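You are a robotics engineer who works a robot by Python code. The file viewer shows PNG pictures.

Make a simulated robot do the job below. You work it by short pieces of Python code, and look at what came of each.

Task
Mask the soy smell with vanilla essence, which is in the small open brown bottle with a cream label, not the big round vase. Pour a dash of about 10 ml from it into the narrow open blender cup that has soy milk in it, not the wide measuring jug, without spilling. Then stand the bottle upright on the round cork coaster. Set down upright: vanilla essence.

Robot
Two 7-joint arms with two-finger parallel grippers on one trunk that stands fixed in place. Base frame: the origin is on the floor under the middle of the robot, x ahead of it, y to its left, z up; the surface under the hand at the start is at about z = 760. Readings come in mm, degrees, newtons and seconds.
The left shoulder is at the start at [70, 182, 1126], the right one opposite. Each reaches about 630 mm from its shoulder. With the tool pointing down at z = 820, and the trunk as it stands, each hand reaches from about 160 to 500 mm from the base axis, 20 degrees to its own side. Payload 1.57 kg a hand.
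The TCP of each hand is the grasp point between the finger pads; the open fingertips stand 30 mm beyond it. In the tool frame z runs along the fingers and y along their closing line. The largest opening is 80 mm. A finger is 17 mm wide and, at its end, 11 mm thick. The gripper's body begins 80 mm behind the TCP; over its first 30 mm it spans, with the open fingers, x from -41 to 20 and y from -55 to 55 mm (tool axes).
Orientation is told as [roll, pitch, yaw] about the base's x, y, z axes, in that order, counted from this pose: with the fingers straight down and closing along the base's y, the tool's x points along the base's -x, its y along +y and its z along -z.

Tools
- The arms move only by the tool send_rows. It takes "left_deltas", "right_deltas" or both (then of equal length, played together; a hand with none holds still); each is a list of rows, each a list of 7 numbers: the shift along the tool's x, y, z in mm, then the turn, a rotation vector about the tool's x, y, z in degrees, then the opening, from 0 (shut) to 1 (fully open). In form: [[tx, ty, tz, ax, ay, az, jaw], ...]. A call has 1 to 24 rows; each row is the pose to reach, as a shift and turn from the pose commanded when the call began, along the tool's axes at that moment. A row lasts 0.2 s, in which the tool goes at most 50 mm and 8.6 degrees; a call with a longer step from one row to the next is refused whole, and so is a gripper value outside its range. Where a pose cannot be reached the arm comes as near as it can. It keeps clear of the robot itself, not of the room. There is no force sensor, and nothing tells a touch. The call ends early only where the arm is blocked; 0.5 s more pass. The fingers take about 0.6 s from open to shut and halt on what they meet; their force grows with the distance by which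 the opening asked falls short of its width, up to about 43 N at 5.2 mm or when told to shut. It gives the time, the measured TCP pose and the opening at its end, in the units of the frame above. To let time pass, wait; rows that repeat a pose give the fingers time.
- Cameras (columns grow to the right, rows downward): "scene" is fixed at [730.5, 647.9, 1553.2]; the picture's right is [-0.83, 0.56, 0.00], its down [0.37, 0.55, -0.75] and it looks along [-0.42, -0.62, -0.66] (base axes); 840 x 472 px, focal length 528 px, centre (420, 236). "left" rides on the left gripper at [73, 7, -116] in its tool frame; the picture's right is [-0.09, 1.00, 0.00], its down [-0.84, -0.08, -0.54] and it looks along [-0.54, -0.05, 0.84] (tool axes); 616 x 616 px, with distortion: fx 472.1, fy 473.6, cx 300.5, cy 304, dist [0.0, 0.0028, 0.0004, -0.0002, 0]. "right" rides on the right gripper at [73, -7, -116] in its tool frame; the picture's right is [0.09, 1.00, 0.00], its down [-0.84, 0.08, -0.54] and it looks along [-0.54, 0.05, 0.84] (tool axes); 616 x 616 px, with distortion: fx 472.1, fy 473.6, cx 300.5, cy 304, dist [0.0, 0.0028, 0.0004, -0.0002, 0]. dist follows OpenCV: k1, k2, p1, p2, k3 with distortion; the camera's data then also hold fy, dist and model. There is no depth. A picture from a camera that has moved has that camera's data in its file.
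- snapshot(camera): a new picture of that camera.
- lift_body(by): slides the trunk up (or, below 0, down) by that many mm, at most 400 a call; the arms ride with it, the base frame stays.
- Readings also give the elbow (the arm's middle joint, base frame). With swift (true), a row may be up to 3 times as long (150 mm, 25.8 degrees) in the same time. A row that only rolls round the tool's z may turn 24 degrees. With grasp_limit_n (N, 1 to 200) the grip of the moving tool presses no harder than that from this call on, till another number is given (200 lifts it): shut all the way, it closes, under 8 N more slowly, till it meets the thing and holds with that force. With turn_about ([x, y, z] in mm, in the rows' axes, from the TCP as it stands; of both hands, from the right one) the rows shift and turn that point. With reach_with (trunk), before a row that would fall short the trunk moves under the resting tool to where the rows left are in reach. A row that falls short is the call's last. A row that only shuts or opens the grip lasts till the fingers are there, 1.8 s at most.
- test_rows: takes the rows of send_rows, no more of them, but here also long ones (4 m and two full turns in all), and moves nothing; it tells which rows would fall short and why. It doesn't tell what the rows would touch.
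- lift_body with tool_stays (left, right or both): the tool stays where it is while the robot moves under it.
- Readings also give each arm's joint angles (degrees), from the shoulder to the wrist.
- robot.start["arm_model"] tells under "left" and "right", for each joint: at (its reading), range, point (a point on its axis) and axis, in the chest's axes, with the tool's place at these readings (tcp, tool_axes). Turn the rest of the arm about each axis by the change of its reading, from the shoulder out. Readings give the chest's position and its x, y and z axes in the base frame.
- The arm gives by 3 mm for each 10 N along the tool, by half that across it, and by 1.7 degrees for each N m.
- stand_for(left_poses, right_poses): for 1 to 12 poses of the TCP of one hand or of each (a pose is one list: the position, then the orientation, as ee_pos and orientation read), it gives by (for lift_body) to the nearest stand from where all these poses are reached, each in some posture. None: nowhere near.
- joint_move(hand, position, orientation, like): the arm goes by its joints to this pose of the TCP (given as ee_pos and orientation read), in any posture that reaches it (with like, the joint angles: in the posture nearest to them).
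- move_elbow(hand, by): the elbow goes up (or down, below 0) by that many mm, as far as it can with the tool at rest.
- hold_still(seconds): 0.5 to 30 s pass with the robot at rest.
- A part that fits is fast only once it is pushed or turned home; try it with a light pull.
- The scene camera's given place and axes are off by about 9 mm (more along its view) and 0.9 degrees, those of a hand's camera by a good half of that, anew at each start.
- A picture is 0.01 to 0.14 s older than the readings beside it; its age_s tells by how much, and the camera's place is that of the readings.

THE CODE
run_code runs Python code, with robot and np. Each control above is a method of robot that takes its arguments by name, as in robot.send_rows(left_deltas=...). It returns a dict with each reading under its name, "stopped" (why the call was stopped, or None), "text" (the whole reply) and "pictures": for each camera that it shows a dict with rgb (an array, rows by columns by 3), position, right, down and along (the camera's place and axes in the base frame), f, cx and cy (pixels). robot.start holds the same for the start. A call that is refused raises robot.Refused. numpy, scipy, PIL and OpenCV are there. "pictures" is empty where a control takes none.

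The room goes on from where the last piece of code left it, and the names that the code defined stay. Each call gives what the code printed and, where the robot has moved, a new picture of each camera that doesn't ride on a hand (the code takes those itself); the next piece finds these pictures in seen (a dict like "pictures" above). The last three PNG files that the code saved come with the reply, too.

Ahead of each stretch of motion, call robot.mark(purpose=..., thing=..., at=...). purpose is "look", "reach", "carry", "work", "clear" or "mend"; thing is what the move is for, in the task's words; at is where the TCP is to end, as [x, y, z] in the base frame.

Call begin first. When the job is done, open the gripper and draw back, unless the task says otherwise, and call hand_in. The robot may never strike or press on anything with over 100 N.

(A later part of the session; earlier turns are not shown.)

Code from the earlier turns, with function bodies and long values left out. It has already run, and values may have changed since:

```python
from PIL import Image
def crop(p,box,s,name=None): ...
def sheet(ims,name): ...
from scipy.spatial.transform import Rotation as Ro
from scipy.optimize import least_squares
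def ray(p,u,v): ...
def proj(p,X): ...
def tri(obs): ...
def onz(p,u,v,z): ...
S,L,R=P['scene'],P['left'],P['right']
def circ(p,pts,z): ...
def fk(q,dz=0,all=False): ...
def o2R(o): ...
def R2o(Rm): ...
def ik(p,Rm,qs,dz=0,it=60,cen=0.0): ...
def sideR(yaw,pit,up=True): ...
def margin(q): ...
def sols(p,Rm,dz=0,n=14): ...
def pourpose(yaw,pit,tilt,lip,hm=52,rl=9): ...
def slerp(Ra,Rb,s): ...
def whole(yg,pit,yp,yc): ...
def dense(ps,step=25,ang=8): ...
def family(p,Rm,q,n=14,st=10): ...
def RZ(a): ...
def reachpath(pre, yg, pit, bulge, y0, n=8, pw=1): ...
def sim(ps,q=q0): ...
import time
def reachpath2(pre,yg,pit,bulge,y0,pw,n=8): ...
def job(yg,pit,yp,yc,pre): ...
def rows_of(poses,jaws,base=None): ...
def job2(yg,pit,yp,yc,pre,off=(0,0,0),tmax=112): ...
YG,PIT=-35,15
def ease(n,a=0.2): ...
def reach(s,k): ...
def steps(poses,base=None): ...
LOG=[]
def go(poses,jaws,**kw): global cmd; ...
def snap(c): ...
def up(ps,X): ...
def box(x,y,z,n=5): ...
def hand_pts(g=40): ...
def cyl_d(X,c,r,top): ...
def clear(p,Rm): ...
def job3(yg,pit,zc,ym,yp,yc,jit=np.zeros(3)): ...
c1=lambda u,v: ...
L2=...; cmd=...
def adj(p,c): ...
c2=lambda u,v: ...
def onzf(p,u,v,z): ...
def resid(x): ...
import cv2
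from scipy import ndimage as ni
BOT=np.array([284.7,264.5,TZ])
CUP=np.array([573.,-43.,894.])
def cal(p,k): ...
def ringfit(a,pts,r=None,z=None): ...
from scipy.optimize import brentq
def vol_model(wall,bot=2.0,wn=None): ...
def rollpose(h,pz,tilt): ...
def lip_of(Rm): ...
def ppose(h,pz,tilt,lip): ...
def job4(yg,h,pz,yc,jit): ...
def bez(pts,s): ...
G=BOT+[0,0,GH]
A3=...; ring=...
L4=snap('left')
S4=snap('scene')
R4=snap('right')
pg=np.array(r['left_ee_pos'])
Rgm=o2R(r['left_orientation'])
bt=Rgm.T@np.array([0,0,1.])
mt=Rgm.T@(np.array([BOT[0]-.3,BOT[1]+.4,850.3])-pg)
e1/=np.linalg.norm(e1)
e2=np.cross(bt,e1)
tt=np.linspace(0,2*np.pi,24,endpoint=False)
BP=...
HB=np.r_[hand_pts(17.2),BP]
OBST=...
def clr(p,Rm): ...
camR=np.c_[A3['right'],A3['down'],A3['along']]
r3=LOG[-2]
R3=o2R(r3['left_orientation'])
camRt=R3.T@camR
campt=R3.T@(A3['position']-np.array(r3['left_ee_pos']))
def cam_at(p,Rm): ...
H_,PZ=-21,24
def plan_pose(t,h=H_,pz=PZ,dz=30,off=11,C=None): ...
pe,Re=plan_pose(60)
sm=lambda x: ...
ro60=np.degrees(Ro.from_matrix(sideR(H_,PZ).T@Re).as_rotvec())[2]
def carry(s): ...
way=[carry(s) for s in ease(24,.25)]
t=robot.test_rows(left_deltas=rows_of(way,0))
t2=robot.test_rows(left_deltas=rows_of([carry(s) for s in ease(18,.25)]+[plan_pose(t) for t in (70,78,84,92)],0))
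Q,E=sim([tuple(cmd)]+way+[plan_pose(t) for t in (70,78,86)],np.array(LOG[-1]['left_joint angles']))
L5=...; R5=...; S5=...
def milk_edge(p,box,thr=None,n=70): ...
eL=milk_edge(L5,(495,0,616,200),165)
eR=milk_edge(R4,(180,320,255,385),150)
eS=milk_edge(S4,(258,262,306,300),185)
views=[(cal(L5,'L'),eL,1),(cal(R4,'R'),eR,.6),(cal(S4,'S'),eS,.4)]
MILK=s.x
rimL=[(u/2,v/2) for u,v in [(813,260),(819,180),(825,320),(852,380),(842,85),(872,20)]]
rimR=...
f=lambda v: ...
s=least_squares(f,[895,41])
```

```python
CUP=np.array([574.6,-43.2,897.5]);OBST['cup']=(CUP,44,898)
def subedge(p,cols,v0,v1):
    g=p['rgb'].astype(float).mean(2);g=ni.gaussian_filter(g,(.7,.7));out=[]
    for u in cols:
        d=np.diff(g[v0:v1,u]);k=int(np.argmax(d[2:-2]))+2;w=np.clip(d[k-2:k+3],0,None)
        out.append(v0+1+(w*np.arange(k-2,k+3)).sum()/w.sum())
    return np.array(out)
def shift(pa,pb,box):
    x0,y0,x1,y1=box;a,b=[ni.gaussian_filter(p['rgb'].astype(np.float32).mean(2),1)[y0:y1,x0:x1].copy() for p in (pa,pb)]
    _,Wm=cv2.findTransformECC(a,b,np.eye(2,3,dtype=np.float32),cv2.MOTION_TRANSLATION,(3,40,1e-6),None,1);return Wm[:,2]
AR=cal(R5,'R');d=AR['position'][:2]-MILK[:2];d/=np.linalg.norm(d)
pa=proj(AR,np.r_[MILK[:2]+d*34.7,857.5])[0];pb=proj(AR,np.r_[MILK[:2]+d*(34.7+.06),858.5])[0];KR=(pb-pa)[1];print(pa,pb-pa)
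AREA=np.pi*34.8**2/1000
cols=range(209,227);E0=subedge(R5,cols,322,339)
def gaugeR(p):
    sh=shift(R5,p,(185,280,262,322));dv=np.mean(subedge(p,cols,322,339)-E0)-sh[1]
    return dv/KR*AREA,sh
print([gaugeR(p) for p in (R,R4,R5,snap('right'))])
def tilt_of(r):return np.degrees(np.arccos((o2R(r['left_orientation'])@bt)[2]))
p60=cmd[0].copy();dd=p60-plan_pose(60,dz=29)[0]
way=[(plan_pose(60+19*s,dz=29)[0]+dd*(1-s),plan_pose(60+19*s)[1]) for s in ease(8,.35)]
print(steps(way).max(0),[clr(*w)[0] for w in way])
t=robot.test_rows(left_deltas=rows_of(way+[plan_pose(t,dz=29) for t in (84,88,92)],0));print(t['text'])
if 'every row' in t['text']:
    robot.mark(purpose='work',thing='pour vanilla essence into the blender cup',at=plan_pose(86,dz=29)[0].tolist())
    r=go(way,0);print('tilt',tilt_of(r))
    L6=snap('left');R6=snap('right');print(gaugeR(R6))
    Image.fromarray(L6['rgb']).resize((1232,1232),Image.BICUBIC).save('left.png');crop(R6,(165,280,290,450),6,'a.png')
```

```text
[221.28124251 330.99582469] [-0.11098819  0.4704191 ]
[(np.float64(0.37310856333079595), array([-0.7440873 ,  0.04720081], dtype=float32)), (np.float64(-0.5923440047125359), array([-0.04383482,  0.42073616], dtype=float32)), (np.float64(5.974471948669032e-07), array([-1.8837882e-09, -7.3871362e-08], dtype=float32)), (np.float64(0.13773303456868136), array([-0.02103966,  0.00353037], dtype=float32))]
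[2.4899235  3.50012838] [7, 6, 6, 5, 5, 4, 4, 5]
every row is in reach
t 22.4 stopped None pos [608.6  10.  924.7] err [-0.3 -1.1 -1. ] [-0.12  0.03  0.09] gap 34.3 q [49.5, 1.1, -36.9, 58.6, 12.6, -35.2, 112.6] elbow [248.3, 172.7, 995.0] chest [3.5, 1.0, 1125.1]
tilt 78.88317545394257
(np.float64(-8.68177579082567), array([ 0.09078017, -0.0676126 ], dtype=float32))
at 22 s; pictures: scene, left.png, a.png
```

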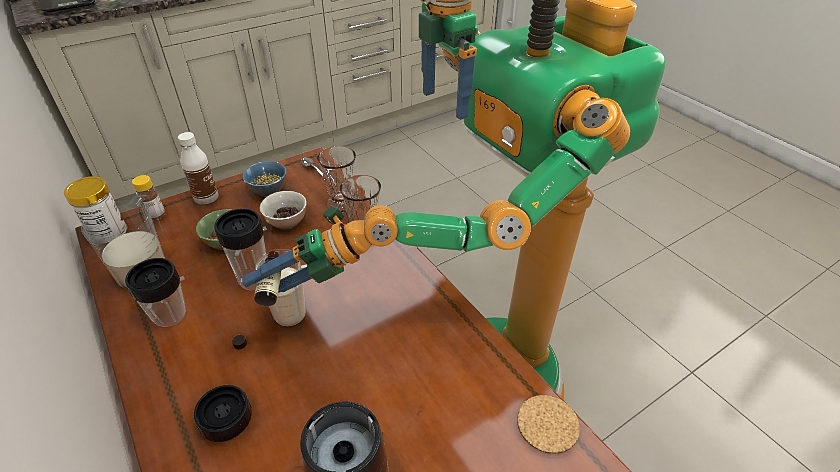

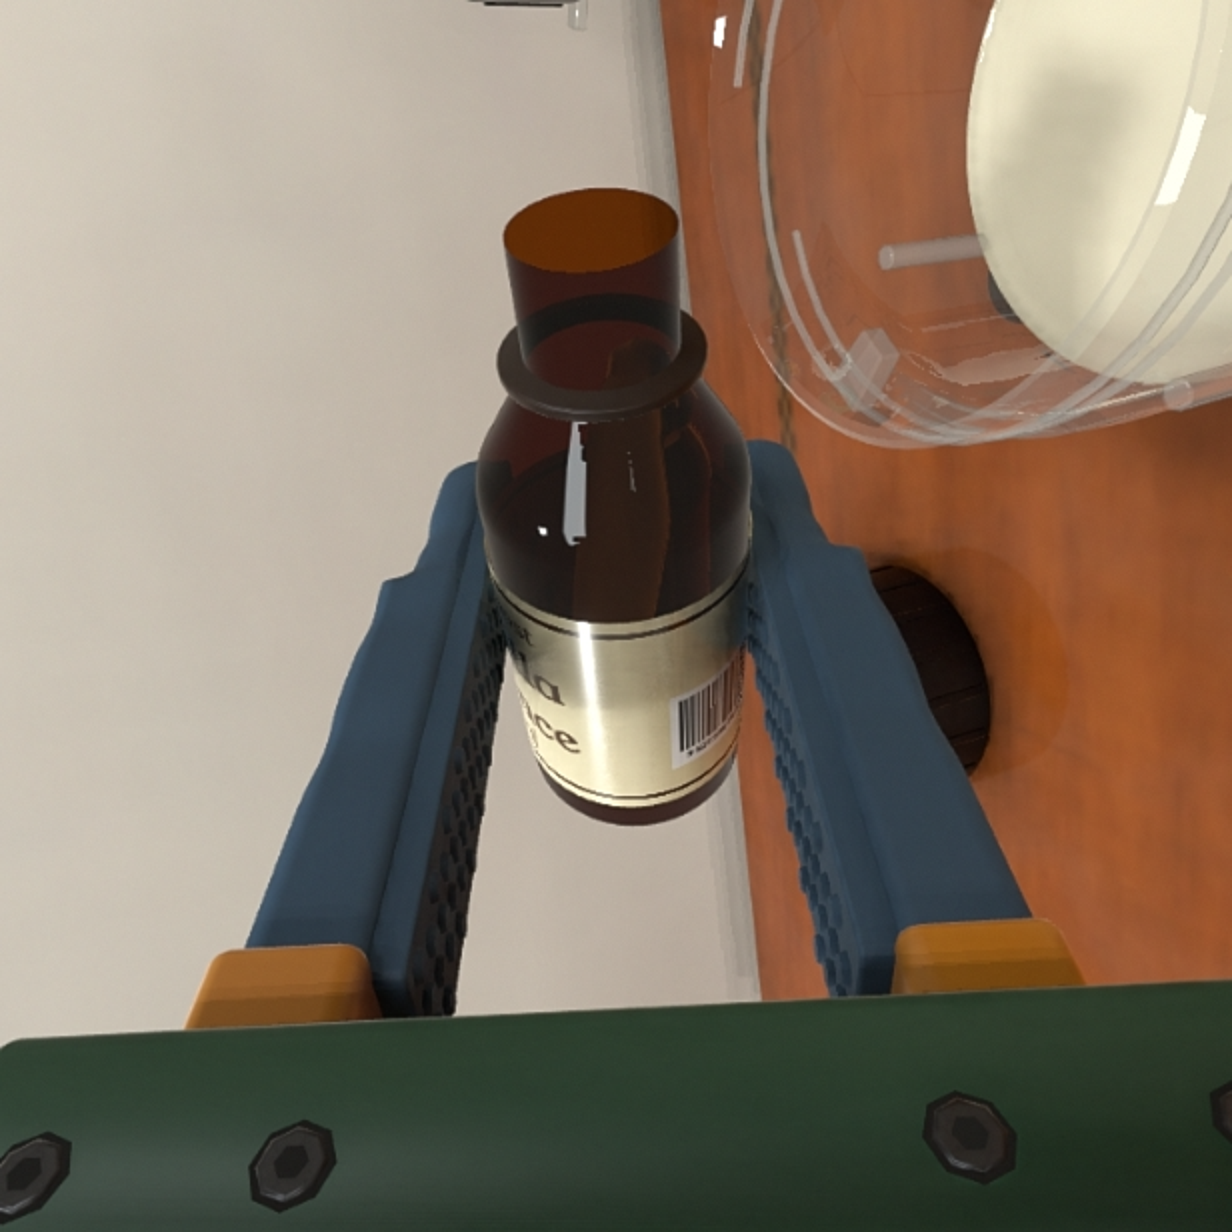

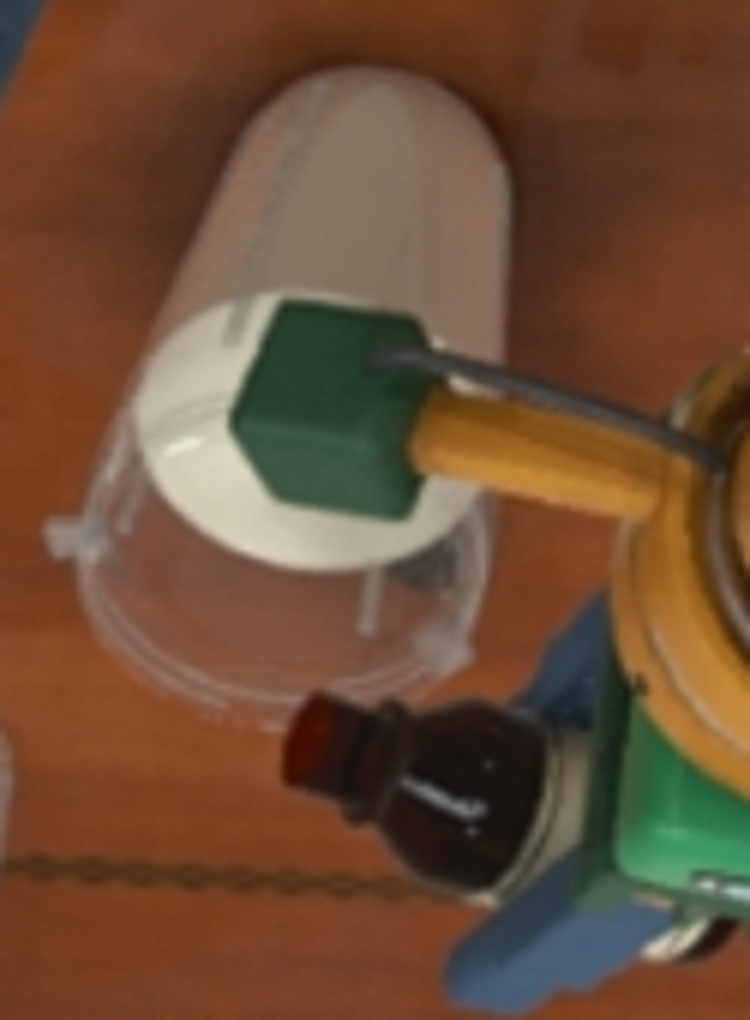

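```python
def edge1d(line,sign):
    d=sign*np.diff(line);k=int(np.argmax(d[2:-2]))+2;w=np.clip(d[k-2:k+3],0,None)
    return 1+(w*np.arange(k-2,k+3)).sum()/w.sum()
colsF=list(range(200,224))
def farR(p):
    g=ni.gaussian_filter(p['rgb'][...,1].astype(float),.7);return np.array([366+edge1d(g[366:384,u],-1) for u in colsF])
F0=farR(R6);print(F0.round(1),(farR(R4)-F0).round(1))
P0=np.array([onzf(AR,u+.5,v,857.5) for u,v in zip(colsF,F0)]);rad=(P0[:,:2]-MILK[:2]);rad/=np.linalg.norm(rad,axis=1)[:,None]
dv=proj(AR,P0+np.c_[rad*.06,np.ones(len(P0))])-proj(AR,P0);slope=np.gradient(ni.gaussian_filter1d(F0,2,mode='nearest'));KF=dv[:,1]-slope*dv[:,0];print(KF.round(2))
def gaugeR(p):
    sh=shift(R6,p,(185,270,262,312));return float(np.median((farR(p)-F0-sh[1]+slope*sh[0])/KF)*AREA)
print('R gauge',[round(gaugeR(p),2) for p in (R,R4,R6,snap('right'))])
RIB,e=tri([(cal(L5,'L'),390+322/4,567/4),(cal(L6,'L'),443,129)]);print(RIB,e)
def tmpl(p):return ni.gaussian_filter(p['rgb'][...,2].astype(np.float32),.8)
T6=tmpl(L6)[120:138,434:452]
def levelL(p):
    a=cal(p,'L');uv=proj(a,RIB)[0];g=tmpl(p);x0,y0=(uv-17).round().astype(int)
    m=cv2.matchTemplate(g[y0:y0+34,x0:x0+34],T6,cv2.TM_CCOEFF_NORMED);j,i=np.unravel_index(m.argmax(),m.shape);j=np.clip(j,1,m.shape[0]-2);i=np.clip(i,1,m.shape[1]-2)
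    sub=lambda a,b,c:.5*(a-c)/(a-2*b+c)
    off=np.array([x0+i+9+sub(*m[j,i-1:i+2]),y0+j+9+sub(*m[j-1:j+2,i])])-uv
    G_=ni.gaussian_filter(p['rgb'][...,1].astype(float),.7);rg=ring(a,MILK,34.7,858.5,200);k=rg[:,0].argmin();zs=[]
    for v in range(max(2,int(rg[k,1])-22),int(rg[k,1])+34,2):
        u0=int(rg[k,0])-22;u=u0+edge1d(G_[v,u0:u0+48],1)
        f=lambda z:np.linalg.norm(onzf(a,u-off[0],v+.5-off[1],z)[:2]-MILK[:2])-(34.7+.06*(z-857.5))
        try:zs.append(brentq(f,845,872))
        except ValueError:pass
    return float(np.median(zs)),off.round(1),round(float(m.max()),2)
print(levelL(L5),levelL(L6),levelL(snap('left')));Z0=levelL(L6)[0]
```

```text
[369.7 370.2 370.9 371.3 371.8 372.2 372.6 372.9 373.2 373.6 373.9 374.1
 374.3 374.6 374.7 374.8 374.9 375.  375.  375.  375.  375.  374.9 374.8] [0.2 0.4 0.2 0.2 0.1 0.3 0.4 0.3 0.3 0.3 0.3 0.2 0.3 0.2 0.2 0.3 0.2 0.2
 0.2 0.2 0.2 0.2 0.2 0.2]
[0.62 0.63 0.64 0.64 0.64 0.63 0.63 0.62 0.62 0.62 0.61 0.61 0.6  0.6
 0.59 0.59 0.59 0.58 0.58 0.58 0.58 0.57 0.57 0.57]
R gauge [-1.21, -1.95, -0.0, -0.04]
[610.4 -30.1 872.8] [array([0.4, 1.4]), array([-0.9, -1.1])]
(857.3818661358139, array([-1.1, -0.1]), 0.95) (857.0390559173488, array([0.9, 1.3]), 1.0) (857.0590863048956, array([1.2, 1.2]), 0.99)
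at 23 s; pictures: none, as the robot has not moved
```

```python
TILT=79.
def tip(to,n):
    global TILT
    r=go([plan_pose(TILT+(to-TILT)*s,dz=29) for s in (ease(n,.35) if n>2 else np.arange(1,n+1)/n)],0);TILT=to;return r
FR=[]
def read():
    r=robot.snapshot(camera='left');p=r['pictures']['left'];z,off,m=levelL(p);v=(z-Z0)*AREA;FR.append((r.get('clock'),v,p));return v,off,m,r.get('clock')
r=tip(84.5,6);print('tilt',tilt_of(r))
for k in range(7):
    v,off,m,c=read();print(c,round(v,2),off,m)
    if v>9 and m>.7:tip(76,3);break
    time.sleep(.25)
R7=snap('right');print('R',gaugeR(R7))
sheet([crop(FR[i][2],(230,0,616,260),2) for i in (0,len(FR)-1)],'a.png');crop(R7,(165,280,290,450),5,'b.png')
```

```text
t 24.7 stopped None pos [611.3   9.6 931.3] err [ 0.7 -0.2  0.5] [ 0.04 -0.01 -0.29] gap 34.3 q [51.3, 2.1, -39.5, 58.1, 14.3, -35.4, 107.8] elbow [251.9, 177.8, 1001.9] chest [3.5, 1.1, 1125.1]
tilt 84.53804241280211
None -6.75 [-2.7 -1.1] 0.99
None -5.72 [-2.7 -1.4] 0.99
None 2.77 [-2.7 -1.5] 0.99
None -0.19 [-2.6 -1.5] 0.99
None -0.19 [-2.6 -1.5] 0.99
None -0.56 [-2.6 -1.5] 0.99
None -1.15 [-2.6 -1.5] 0.99
R 1.3758726785632498
at 27 s; pictures: scene, a.png, b.png
```

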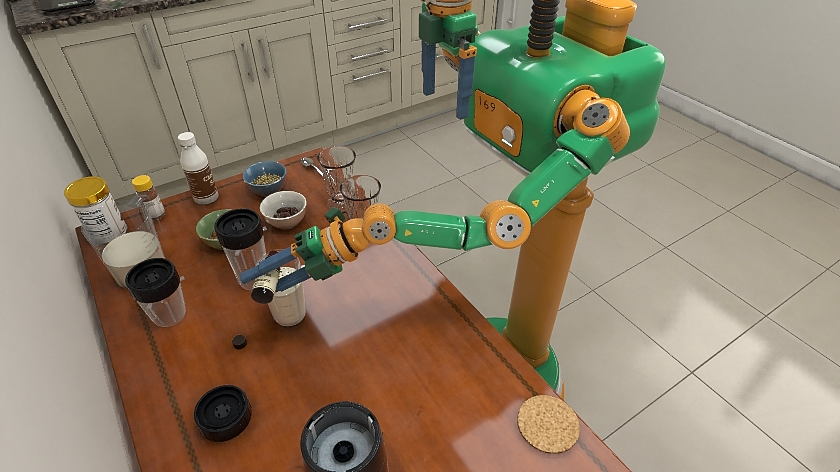

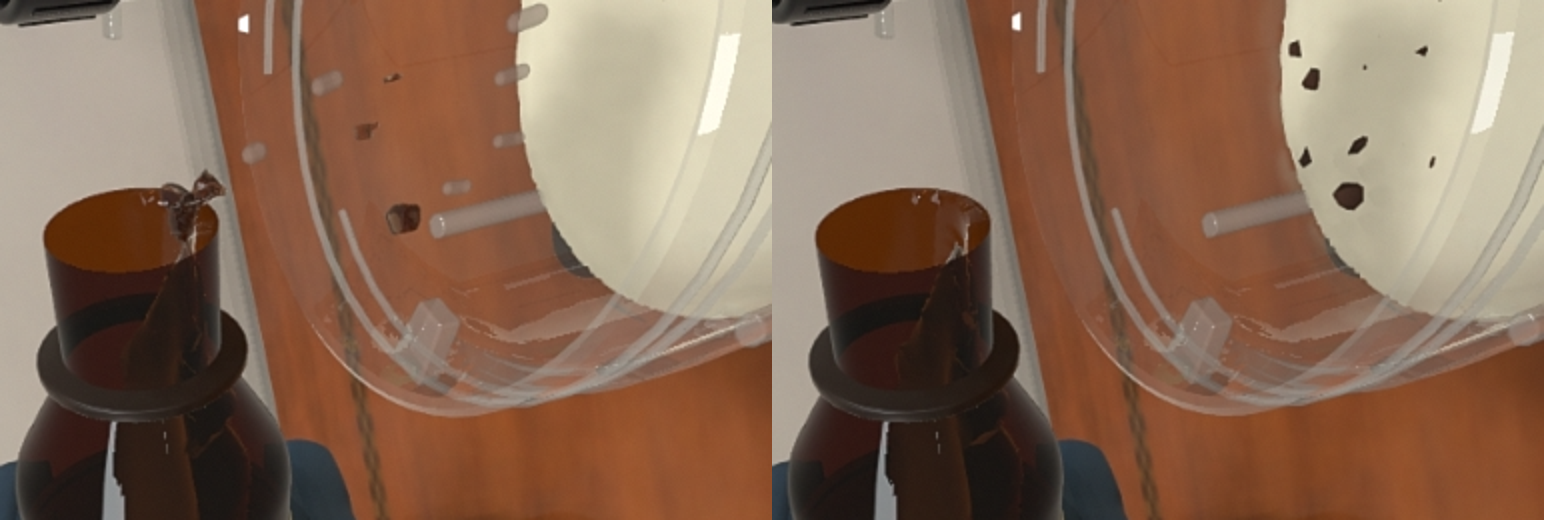

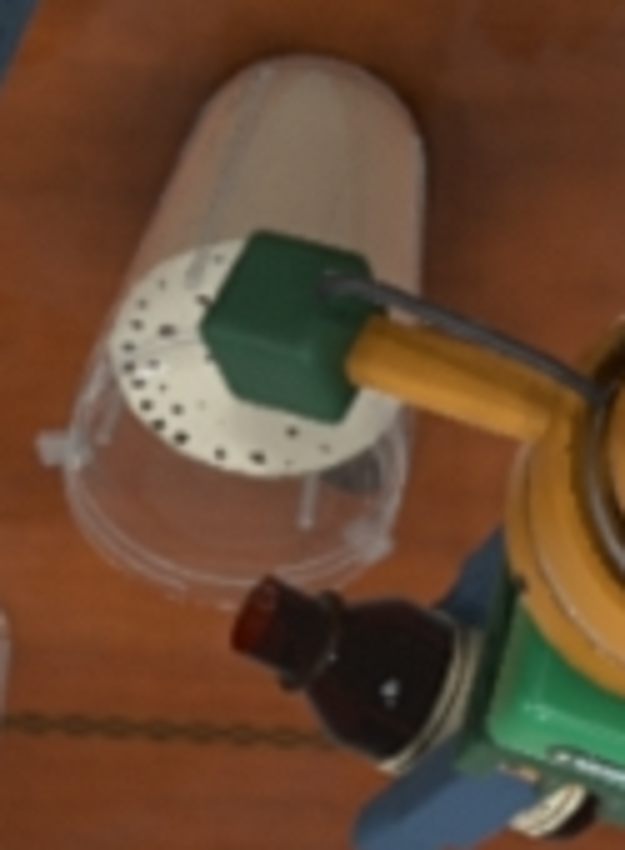

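```python
L8=snap('left');R8=snap('right');print(levelL(L8),(levelL(L8)[0]-Z0)*AREA,gaugeR(R8))
ims=[crop(f[2],(230,0,616,260),1).resize((579,390),Image.BICUBIC) for f in FR]+[crop(L8,(230,0,616,260),1).resize((579,390),Image.BICUBIC)]
o=Image.new('RGB',(579*3,390*3))
for i,m in enumerate(ims):o.paste(m,(579*(i%3),390*(i//3)))
o.save('a.png')
def boost(p,box,s,top=90):
    a=np.asarray(crop(p,box,s)).astype(float);return Image.fromarray((255*np.clip(a/top,0,1)**.9).astype('uint8'))
sheet([boost(p,(230,85,385,320),5) for p in (L6,L8)],'b.png')
crop(R8,(165,280,290,450),6,'c.png')
```

```text
(856.7963157474155, array([-2.6, -1.5]), 0.99) -0.923527883222275 1.093018822980181
at 30 s; pictures: a.png, b.png, c.png
```

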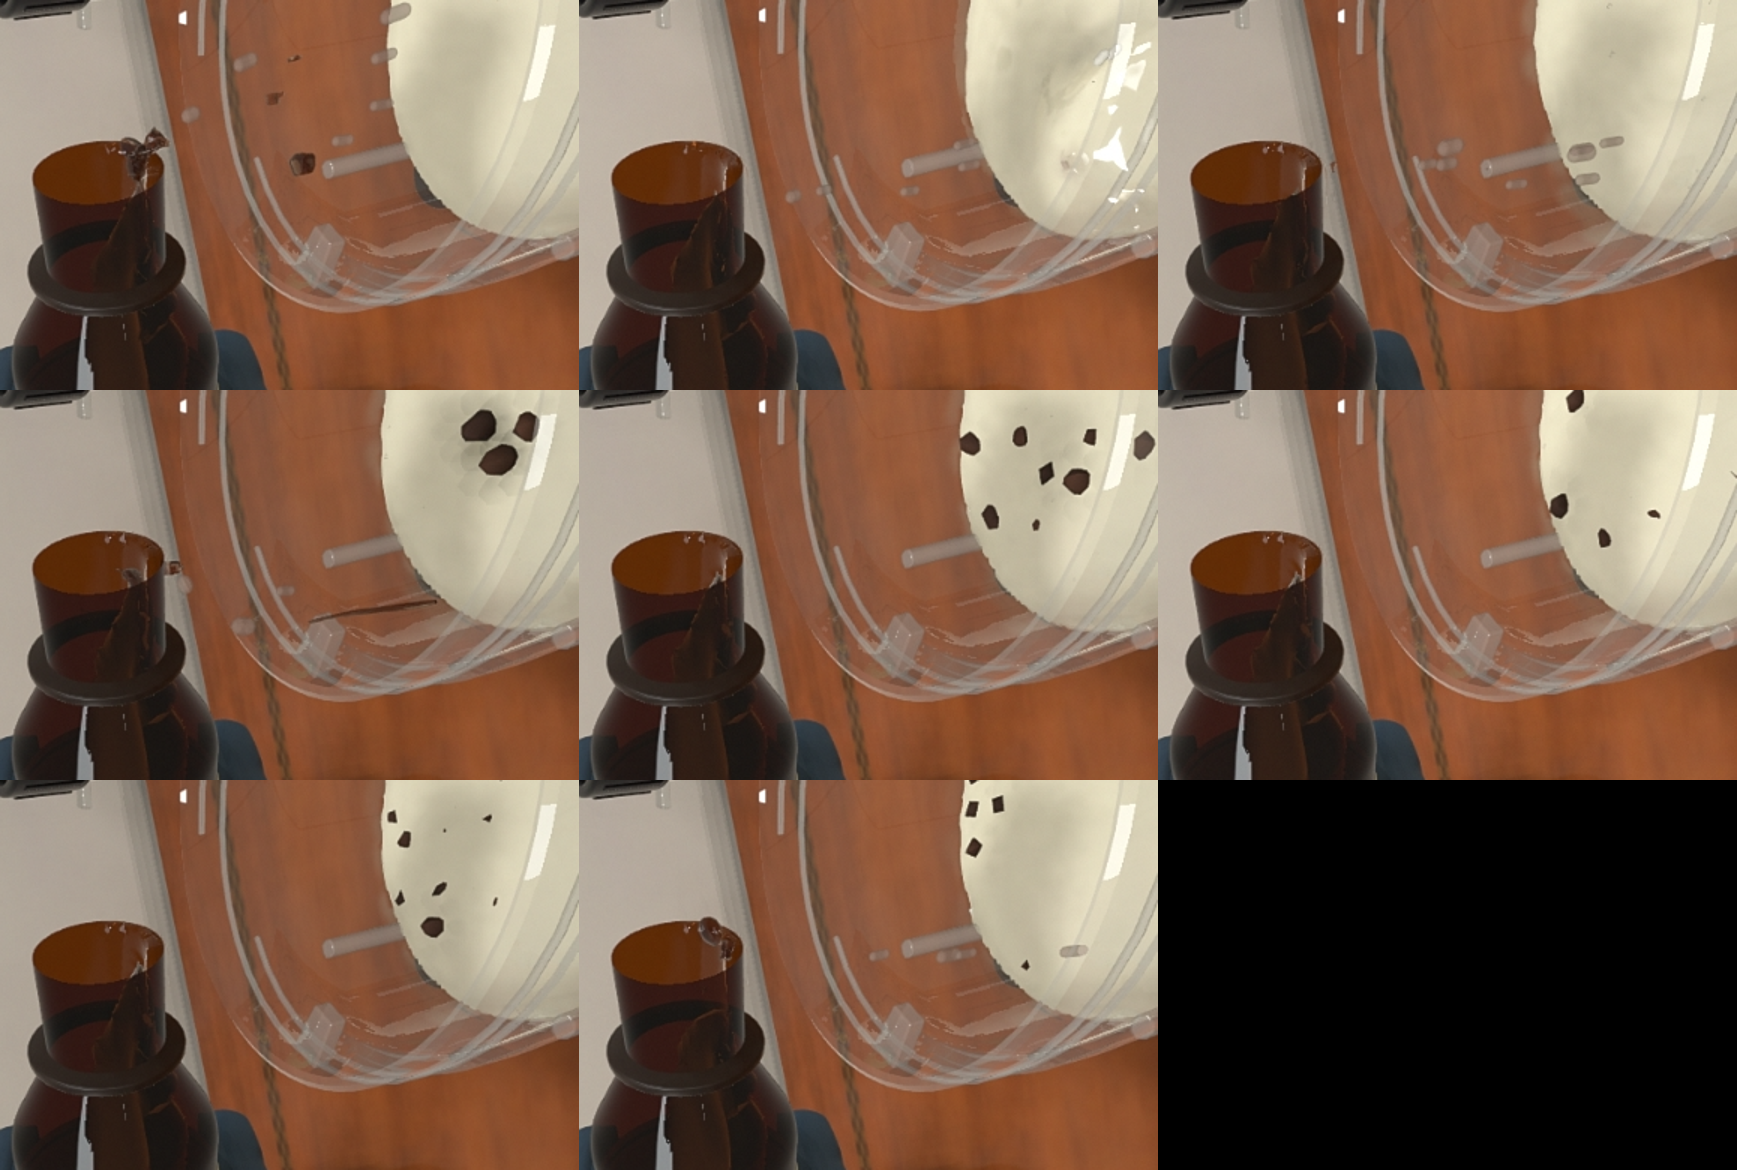

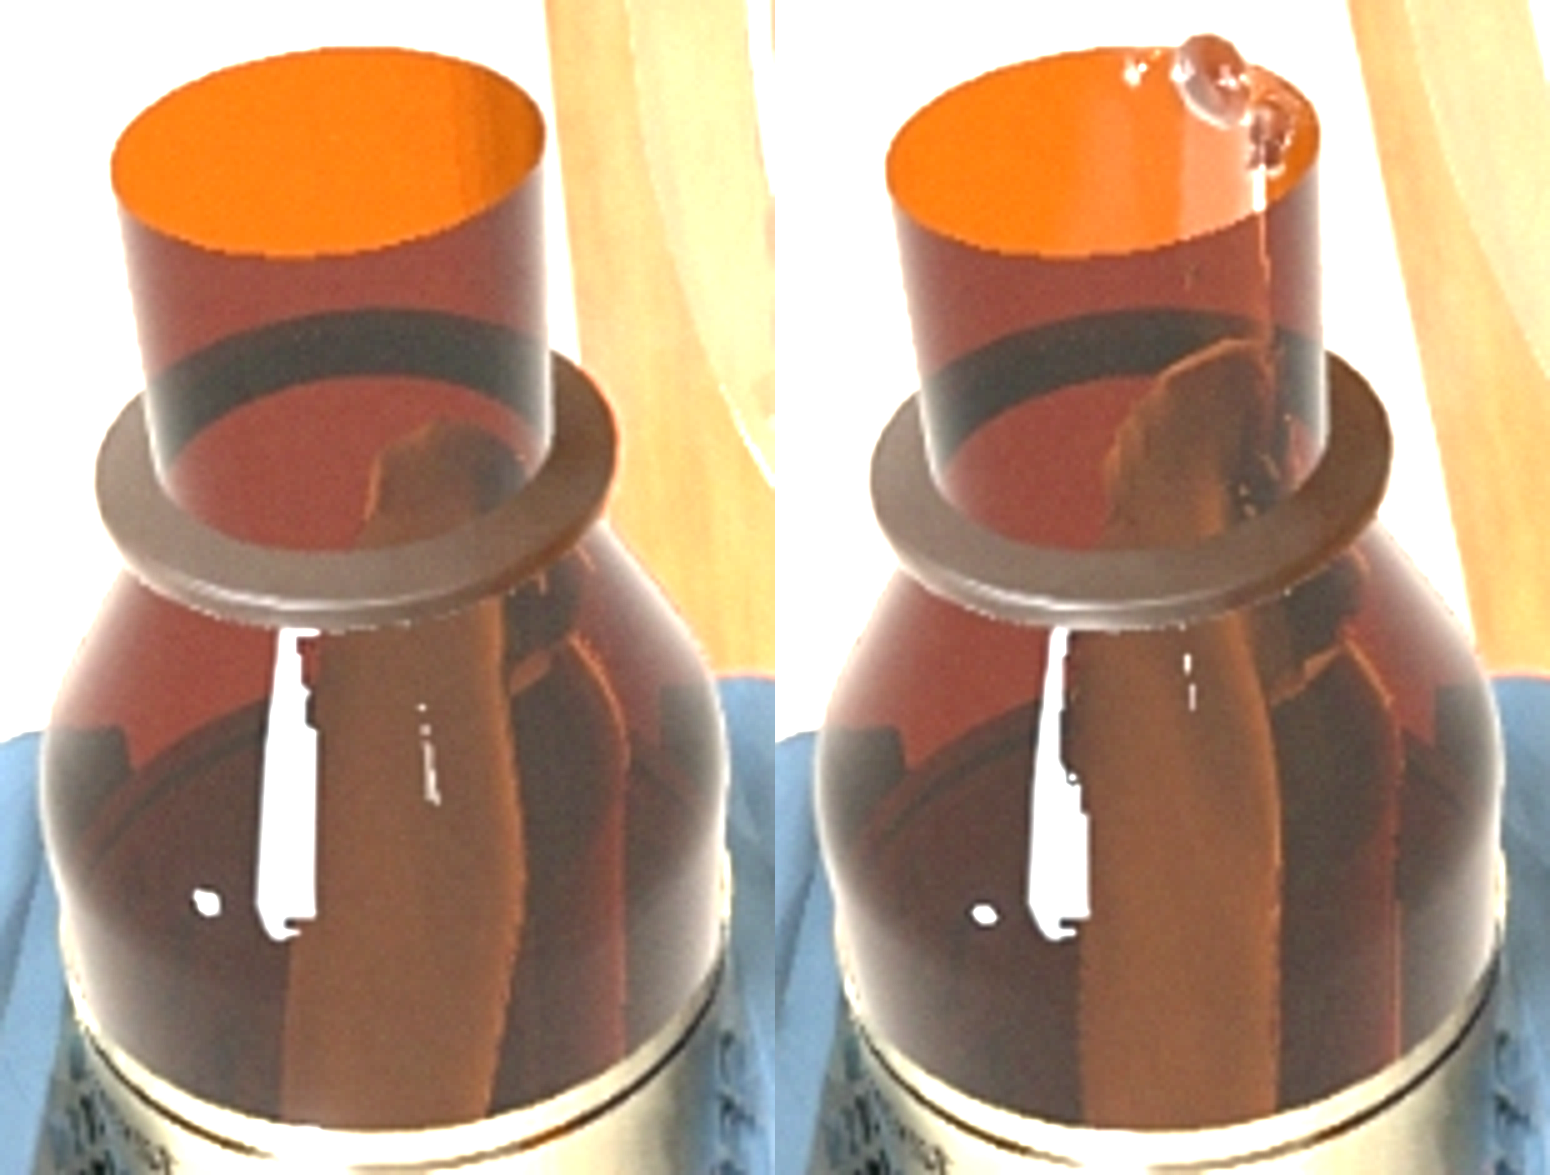

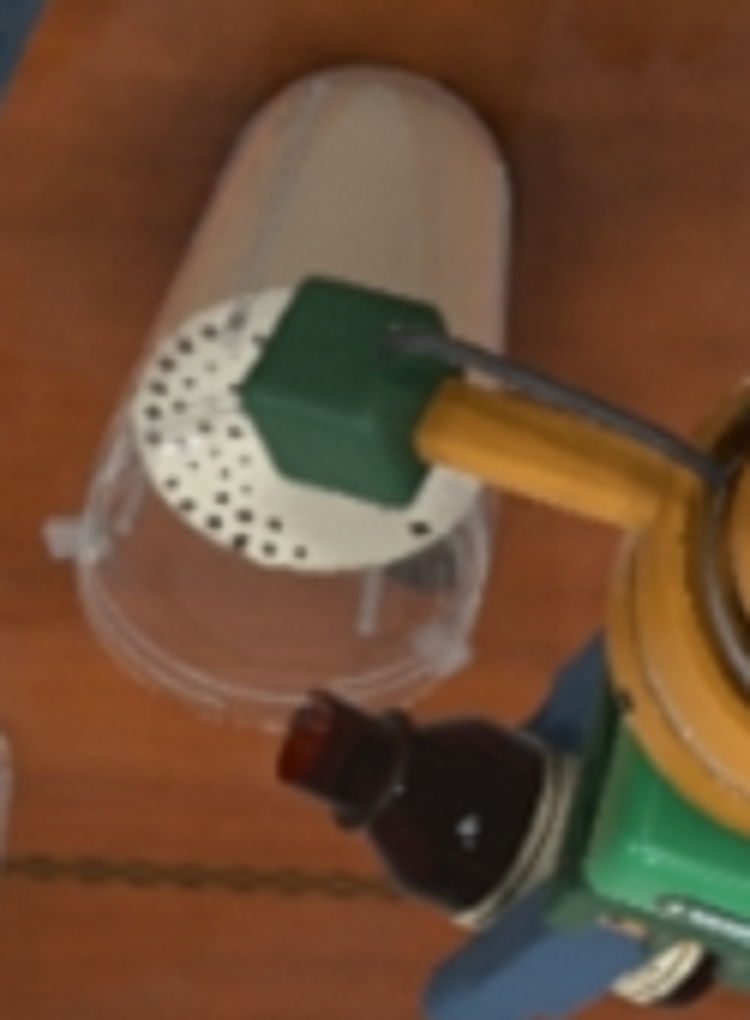

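```python
def boost2(p,box,s,lo,hi,sig=.8):
    a=p['rgb'].astype(np.float32);a=ni.gaussian_filter(a,(sig,sig,0));x0,y0,x1,y1=box
    a=cv2.resize(a[y0:y1,x0:x1],None,fx=s,fy=s,interpolation=cv2.INTER_CUBIC)
    return Image.fromarray((255*np.clip((a-lo)/(hi-lo),0,1)).astype('uint8'))
sheet([boost2(p,(230,180,385,320),6,12,55) for p in (L4,L5)],'a.png')
sheet([boost2(p,(230,180,385,320),6,12,60) for p in (L6,L8)],'b.png')
sheet([crop(S,(495,330,530,370),14),crop(S5,(250,270,300,320),12),crop(L2,(265,345,350,410),8)],'c.png')
```

```text
at 30 s; pictures: a.png, b.png, c.png
```

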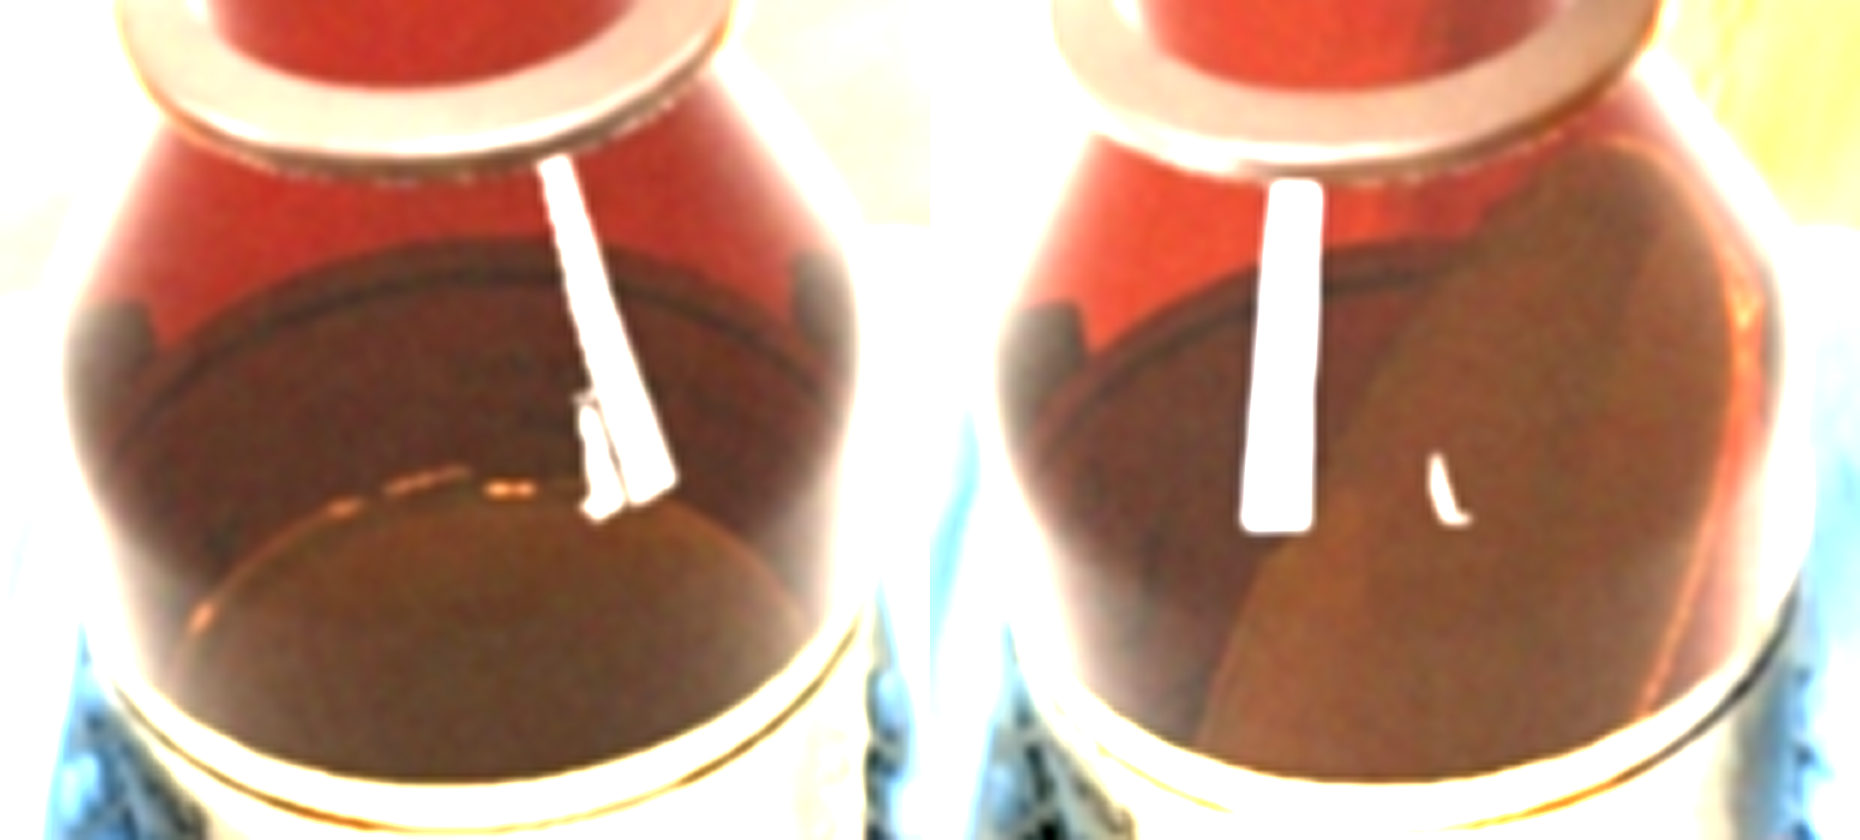

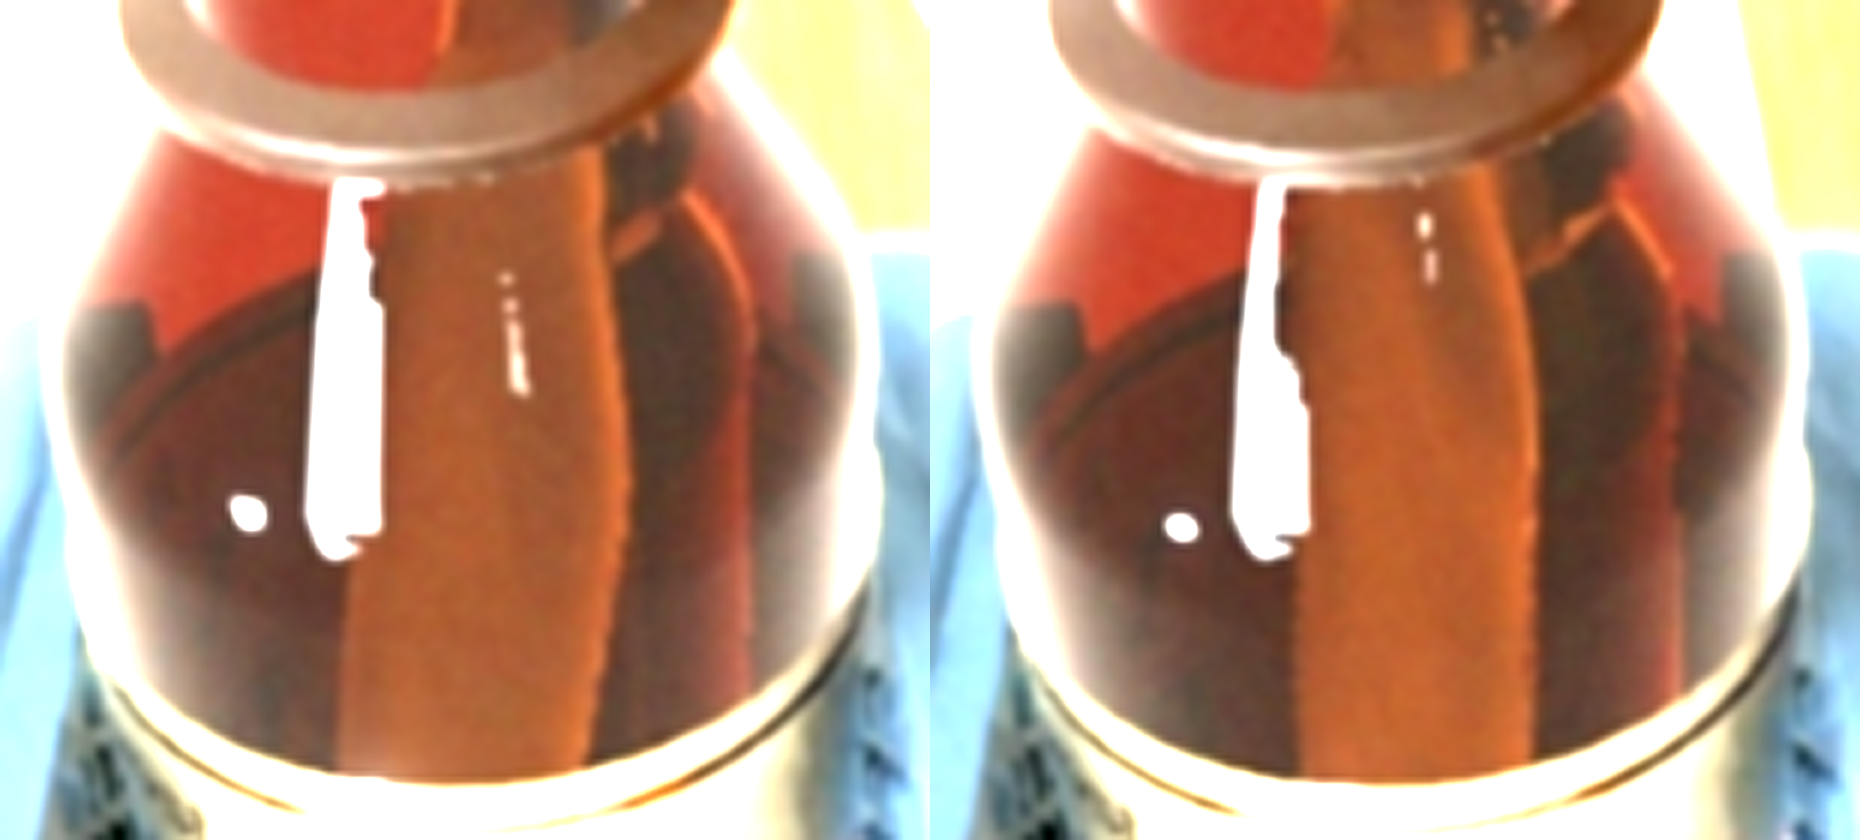

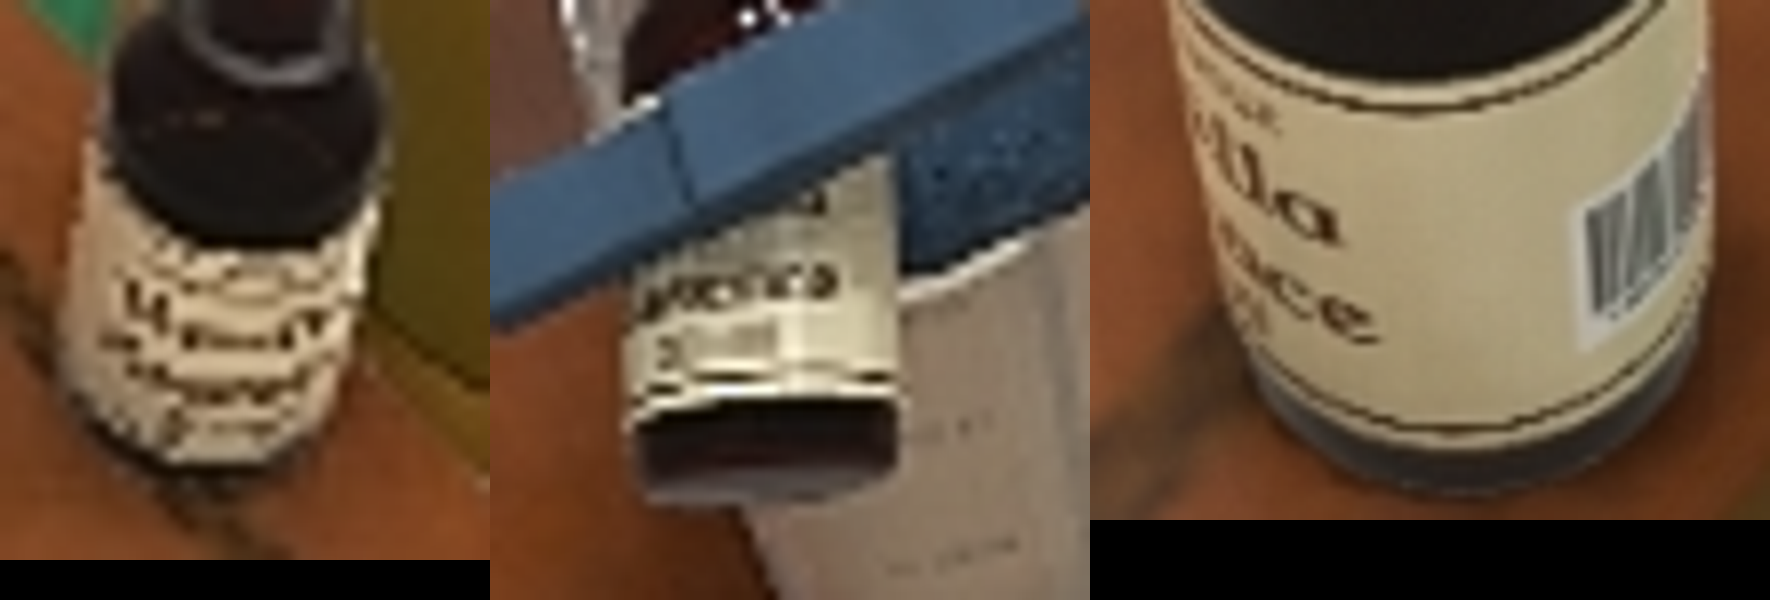

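```python
camT=dict(A3);camT['position']=campt;camT['right'],camT['down'],camT['along']=camRt.T
# bottle pose in the tool frame from its rings in L4 (crop 220,80, x4, right half)
c4=lambda u,v:(220+(u-720)/4,80+v/4)
rings={'mouth':[c4(*a) for a in [(848,150),(900,85),(1050,52),(1160,75),(1199,122),(1150,185),(1000,222),(890,200)]],
 'label':[c4(*a) for a in [(822,850),(900,895),(1070,924),(1230,885),(1325,805)]],
 'labb':[c4(*a) for a in [(935,1235),(1000,1277),(1100,1292),(1210,1268),(1290,1195)]]}
def hit(u,v,p0,n):
    o,d=ray(camT,u,v);return o+d*((p0-o)@n)/(d@n)
def fr(x):
    b=bt+e1*x[3]+e2*x[4];b/=np.linalg.norm(b);m=mt+x[:3];e=[x[:3]/1.5,x[3:5]/.008,[(x[6]-17.65)/.1]]
    for k,dz,r in (('mouth',0,x[5]),('label',x[7],x[6]),('labb',x[8],x[6])):
        c=m-b*dz;e.append([(np.linalg.norm(hit(u,v,c,b)-c)-r)/.2 for u,v in rings[k]])
    return np.concatenate(e)
s=least_squares(fr,[0,0,0,0,0,9,17.6,41,84]);print(s.x.round(3),abs(s.fun).max());x=s.x
BT=bt+e1*x[3]+e2*x[4];BT/=np.linalg.norm(BT);MT=mt+x[:3];B0=MT-92.3*BT
k6=lambda pts,dx=0:[(230+(u-dx)/6,180+v/6) for u,v in pts]
def raydist(u,v):
    o,d=ray(camT,u,v);n=np.cross(d,BT);n/=np.linalg.norm(n);A=np.c_[d,-BT,n];t=np.linalg.solve(A,B0-o);return round(abs(t[2]),1),round(t[1],1)
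print('sil L5',[raydist(*a) for a in k6([(1740,320),(1735,450),(1700,580),(1645,715)],930)])
print('sil L6',[raydist(*a) for a in k6([(690,195),(748,320),(748,500),(748,700)])])
print('outer',[raydist(*a) for a in k6([(870,380),(55,380),(715,60),(790,160)])])
EDG={'L4':(Rgm,k6([(190,640),(260,555),(340,507),(430,490),(510,487),(640,497),(730,545),(800,620)])),
'L5':(o2R(LOG[-3]['left_orientation']),k6([(1195,750),(1230,630),(1270,560),(1370,390),(1450,280)],930)),
'L6':(o2R(LOG[-2]['left_orientation']),k6([(338,760),(343,650),(352,570),(585,760),(605,640),(630,490)])),
'L8':(o2R(LOG[-1]['left_orientation']),k6([(1300,760),(1297,650),(1295,570),(1533,750),(1536,600),(1537,470)],930))}
def rz(X):
    z=(X-B0)@BT;return np.linalg.norm(X-B0-z*BT),z
for k,(Rm,pts) in EDG.items():
    n=Rm.T@[0,0,1.]
    f=lambda v:[rz(hit(u,w,B0+BT*v[0],n))[0]-v[1] for u,w in pts]
    s=least_squares(f,[36,14]);print(k,'tilt',np.degrees(np.arccos(n@BT)).round(2),'axis level, r',s.x.round(2),s.fun.round(1),[round(rz(hit(u,w,B0+BT*s.x[0],n))[1]) for u,w in pts])
```

```text
[ 1.4720e+00 -4.2000e-01 -4.3500e+00  3.0000e-03 -1.4000e-02  8.7420e+00
  1.7754e+01  3.9196e+01  8.0105e+01] 3.4087163815510024
sil L5 [(np.float64(14.6), np.float64(62.4)), (np.float64(14.6), np.float64(55.5)), (np.float64(13.3), np.float64(47.7)), (np.float64(11.0), np.float64(38.5))]
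sil L6 [(np.float64(9.8), np.float64(68.0)), (np.float64(12.2), np.float64(62.1)), (np.float64(12.3), np.float64(52.3)), (np.float64(12.5), np.float64(39.8))]
outer [(np.float64(17.1), np.float64(59.8)), (np.float64(16.1), np.float64(62.9)), (np.float64(10.7), np.float64(74.2)), (np.float64(13.6), np.float64(70.0))]
L4 tilt 0.82 axis level, r [38.55 15.85] [-0.7 -0.1  0.3 -0.2 -0.4  0.4  0.3  0.3] [38, 38, 39, 39, 39, 39, 39, 39]
L5 tilt 60.76 axis level, r [29.96 21.47] [-0.4  0.9  0.3 -0.2 -0.5] [19, 25, 29, 40, 47]
L6 tilt 79.69 axis level, r [47.35 12.05] [-0.2  0.2 -0.   0.1 -0.  -0.1] [26, 33, 38, 47, 54, 61]
L8 tilt 85.34 axis level, r [44.81 12.16] [-0.1  0.   0.1  0.6 -0.  -0.6] [24, 32, 38, 48, 56, 62]
at 30 s; pictures: none, as the robot has not moved
```

```python
def fr(x):
    b=bt+e1*x[3]+e2*x[4];b/=np.linalg.norm(b);m=mt+x[:3];e=[x[:3]/[1,1,.3],x[3:5]/.004]
    for k,dz,r in (('mouth',0,x[5]),('label',x[7],x[6]),('labb',x[8],x[6])):
        c=m-b*dz;e.append([(np.linalg.norm(hit(u,v,c,b)-c)-r)/.2 for u,v in rings[k]])
    return np.concatenate(e)
s=least_squares(fr,[0,0,0,0,0,9,17.6,41,84]);print(s.x.round(3),abs(s.fun).max());x=s.x
BT=bt+e1*x[3]+e2*x[4];BT/=np.linalg.norm(BT);MT=mt+x[:3];B0=MT-92.3*BT
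print('sil L5',[raydist(*a) for a in k6([(1740,320),(1735,450)],930)])
print('sil L6',[raydist(*a) for a in k6([(690,195),(748,320),(748,500),(748,700)])],raydist(330,165))
print('outer',[raydist(*a) for a in k6([(870,380),(55,380),(715,60),(790,160)])],raydist(340,165),raydist(260,165))
EDG['L5']=(EDG['L5'][0],k6([(1195,750),(1230,630),(1270,560),(1370,390),(1450,280),(1700,580),(1645,715),(1735,450)],930))
def Vplane(lev,tilt,rin,bot=3.):
    z=np.arange(bot+.125,92,.25);ro=np.interp(z,[0,57,61,63,65,68,71,74,77,92],[17.5,17.5,17,16.4,15.2,13.3,11.2,9.5,8.9,8.9])
    r=ro-(17.5-rin)*np.interp(z,[66,77],[1,2/(17.5-rin)])
    d=np.clip((z-lev)/np.tan(np.radians(max(tilt,.01)))/r,-1,1)
    return (r*r*(np.arccos(d)-d*np.sqrt(1-d*d))).sum()*.25/1000
def fitplane(Rm,pts,r=None):
    n=Rm.T@[0,0,1.];f=lambda v:[rz(hit(u,w,B0+BT*v[0],n))[0]-(r or v[1]) for u,w in pts]
    s=least_squares(f,[38,14]);return np.degrees(np.arccos(n@BT)),s.x,s.fun
for k,(Rm,pts) in EDG.items():
    t,xx,fu=fitplane(Rm,pts);print(k,round(t,2),xx.round(2),fu.round(1),[round(Vplane(xx[0],t,r),1) for r in (12.8,14,15.3,16.3)],'offset at lip',round((xx[0]-92)/np.tan(np.radians(t)),1))
print('cap',[round(Vplane(92,0,r),1) for r in (12.8,14,15.3,16.3)])
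```

```text
[ 6.5500e-01 -6.1500e-01 -5.0000e-03 -1.0000e-03 -1.2000e-02  9.0920e+00
  1.9127e+01  4.0182e+01  8.2902e+01] 2.9189250139698957
sil L5 [(np.float64(15.3), np.float64(60.9)), (np.float64(15.3), np.float64(53.7))]
sil L6 [(np.float64(10.3), np.float64(66.9)), (np.float64(12.7), np.float64(60.6)), (np.float64(12.8), np.float64(50.3)), (np.float64(13.0), np.float64(37.2))] (np.float64(6.9), np.float64(79.8))
outer [(np.float64(17.9), np.float64(58.2)), (np.float64(16.9), np.float64(61.6)), (np.float64(11.2), np.float64(73.4)), (np.float64(14.2), np.float64(68.9))] (np.float64(9.2), np.float64(79.9)) (np.float64(8.7), np.float64(81.6))
L4 0.67 [36.01 16.54] [-0.6 -0.   0.4 -0.2 -0.4  0.4  0.2  0.2] [np.float64(17.0), np.float64(20.3), np.float64(24.3), np.float64(27.6)] offset at lip -4775.8
L5 60.55 [36.93 15.88] [ 0.5  1.1  0.1 -0.7 -0.9  0.  -0.2  0. ] [np.float64(17.5), np.float64(20.9), np.float64(24.9), np.float64(28.3)] offset at lip -31.1
L6 79.48 [45.58 12.59] [-0.2  0.2 -0.   0.1 -0.  -0.1] [np.float64(19.5), np.float64(23.1), np.float64(27.3), np.float64(30.8)] offset at lip -8.6
L8 85.13 [43.42 12.69] [-0.1  0.   0.1  0.6 -0.  -0.6] [np.float64(18.3), np.float64(21.7), np.float64(25.7), np.float64(29.1)] offset at lip -4.1
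cap [np.float64(36.2), np.float64(42.9), np.float64(50.8), np.float64(57.3)]
at 30 s; pictures: none, as the robot has not moved
```

```python
def band(p,Rm,show=False):
    g=ni.gaussian_filter(p['rgb'].astype(float)[...,0]+p['rgb'][...,1],(1.5,.8));pts=[]
    for v in (284,290,296,302):
        a=270+edge1d(g[v,270:322],1);u0=int(a)+10;b=u0+edge1d(g[v,u0:353],-1);pts+=[(a,v+.5),(b,v+.5)]
    n=Rm.T@[0,0,1.];tl=np.degrees(np.arccos(n@BT));c=B0+BT*45
    s=least_squares(lambda w:[rz(hit(u,v,c+n*w[0],n))[0]-12.65 for u,v in pts],[0.],loss='soft_l1',f_scale=.3)
    return Voff(s.x[0],tl),s.x[0],float(np.median(abs(s.fun))),pts
def Voff(h,tl,rin=14.8):
    z=np.arange(3.125,92,.25);ro=np.interp(z,[0,57,61,63,65,68,71,74,77,92],[17.5,17.5,17,16.4,15.2,13.3,11.2,9.5,8.9,8.9])
    r=ro-(17.5-rin)*np.interp(z,[66,77],[1,2/(17.5-rin)]);t=np.radians(tl)
    d=np.clip(((z-45)*np.cos(t)-h)/np.sin(t)/r,-1,1)
    return (r*r*(np.arccos(d)-d*np.sqrt(1-d*d))).sum()*.25/1000
VB0=band(L6,EDG['L6'][0])[0];print('V at 79',VB0)
for p in [f[2] for f in FR]+[L8]:
    b=band(p,EDG['L8'][0]);print(round(VB0-b[0],2),round(b[1],2),round(b[2],2))
print(np.round(b[3]))
for t in (84.5,86,87,88,89,90,91):
    tl=t+.6;h=47*np.cos(np.radians(tl))-4.1*np.sin(np.radians(tl));print(t,'poured',round(VB0-Voff(h,tl),1),'clear',clr(*plan_pose(t,dz=29,off=11))[0],clr(*plan_pose(t,dz=29,off=6))[0])
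```

```text
V at 79 25.637595555884904
0.07 0.52 0.17
0.3 0.42 0.11
0.16 0.48 0.24
0.5 0.33 0.11
0.21 0.46 0.29
0.21 0.46 0.26
0.2 0.46 0.3
1.57 -0.16 0.24
[[291. 284.]
 [331. 284.]
 [291. 290.]
 [331. 290.]
 [291. 296.]
 [331. 296.]
 [292. 302.]
 [330. 302.]]
84.5 poured 1.4 clear 9 5
86 poured 4.3 clear 10 7
87 poured 6.3 clear 11 8
88 poured 8.2 clear 12 8
89 poured 10.1 clear 12 9
90 poured 12.0 clear 13 10
91 poured 13.8 clear 14 11
at 30 s; pictures: none, as the robot has not moved
```

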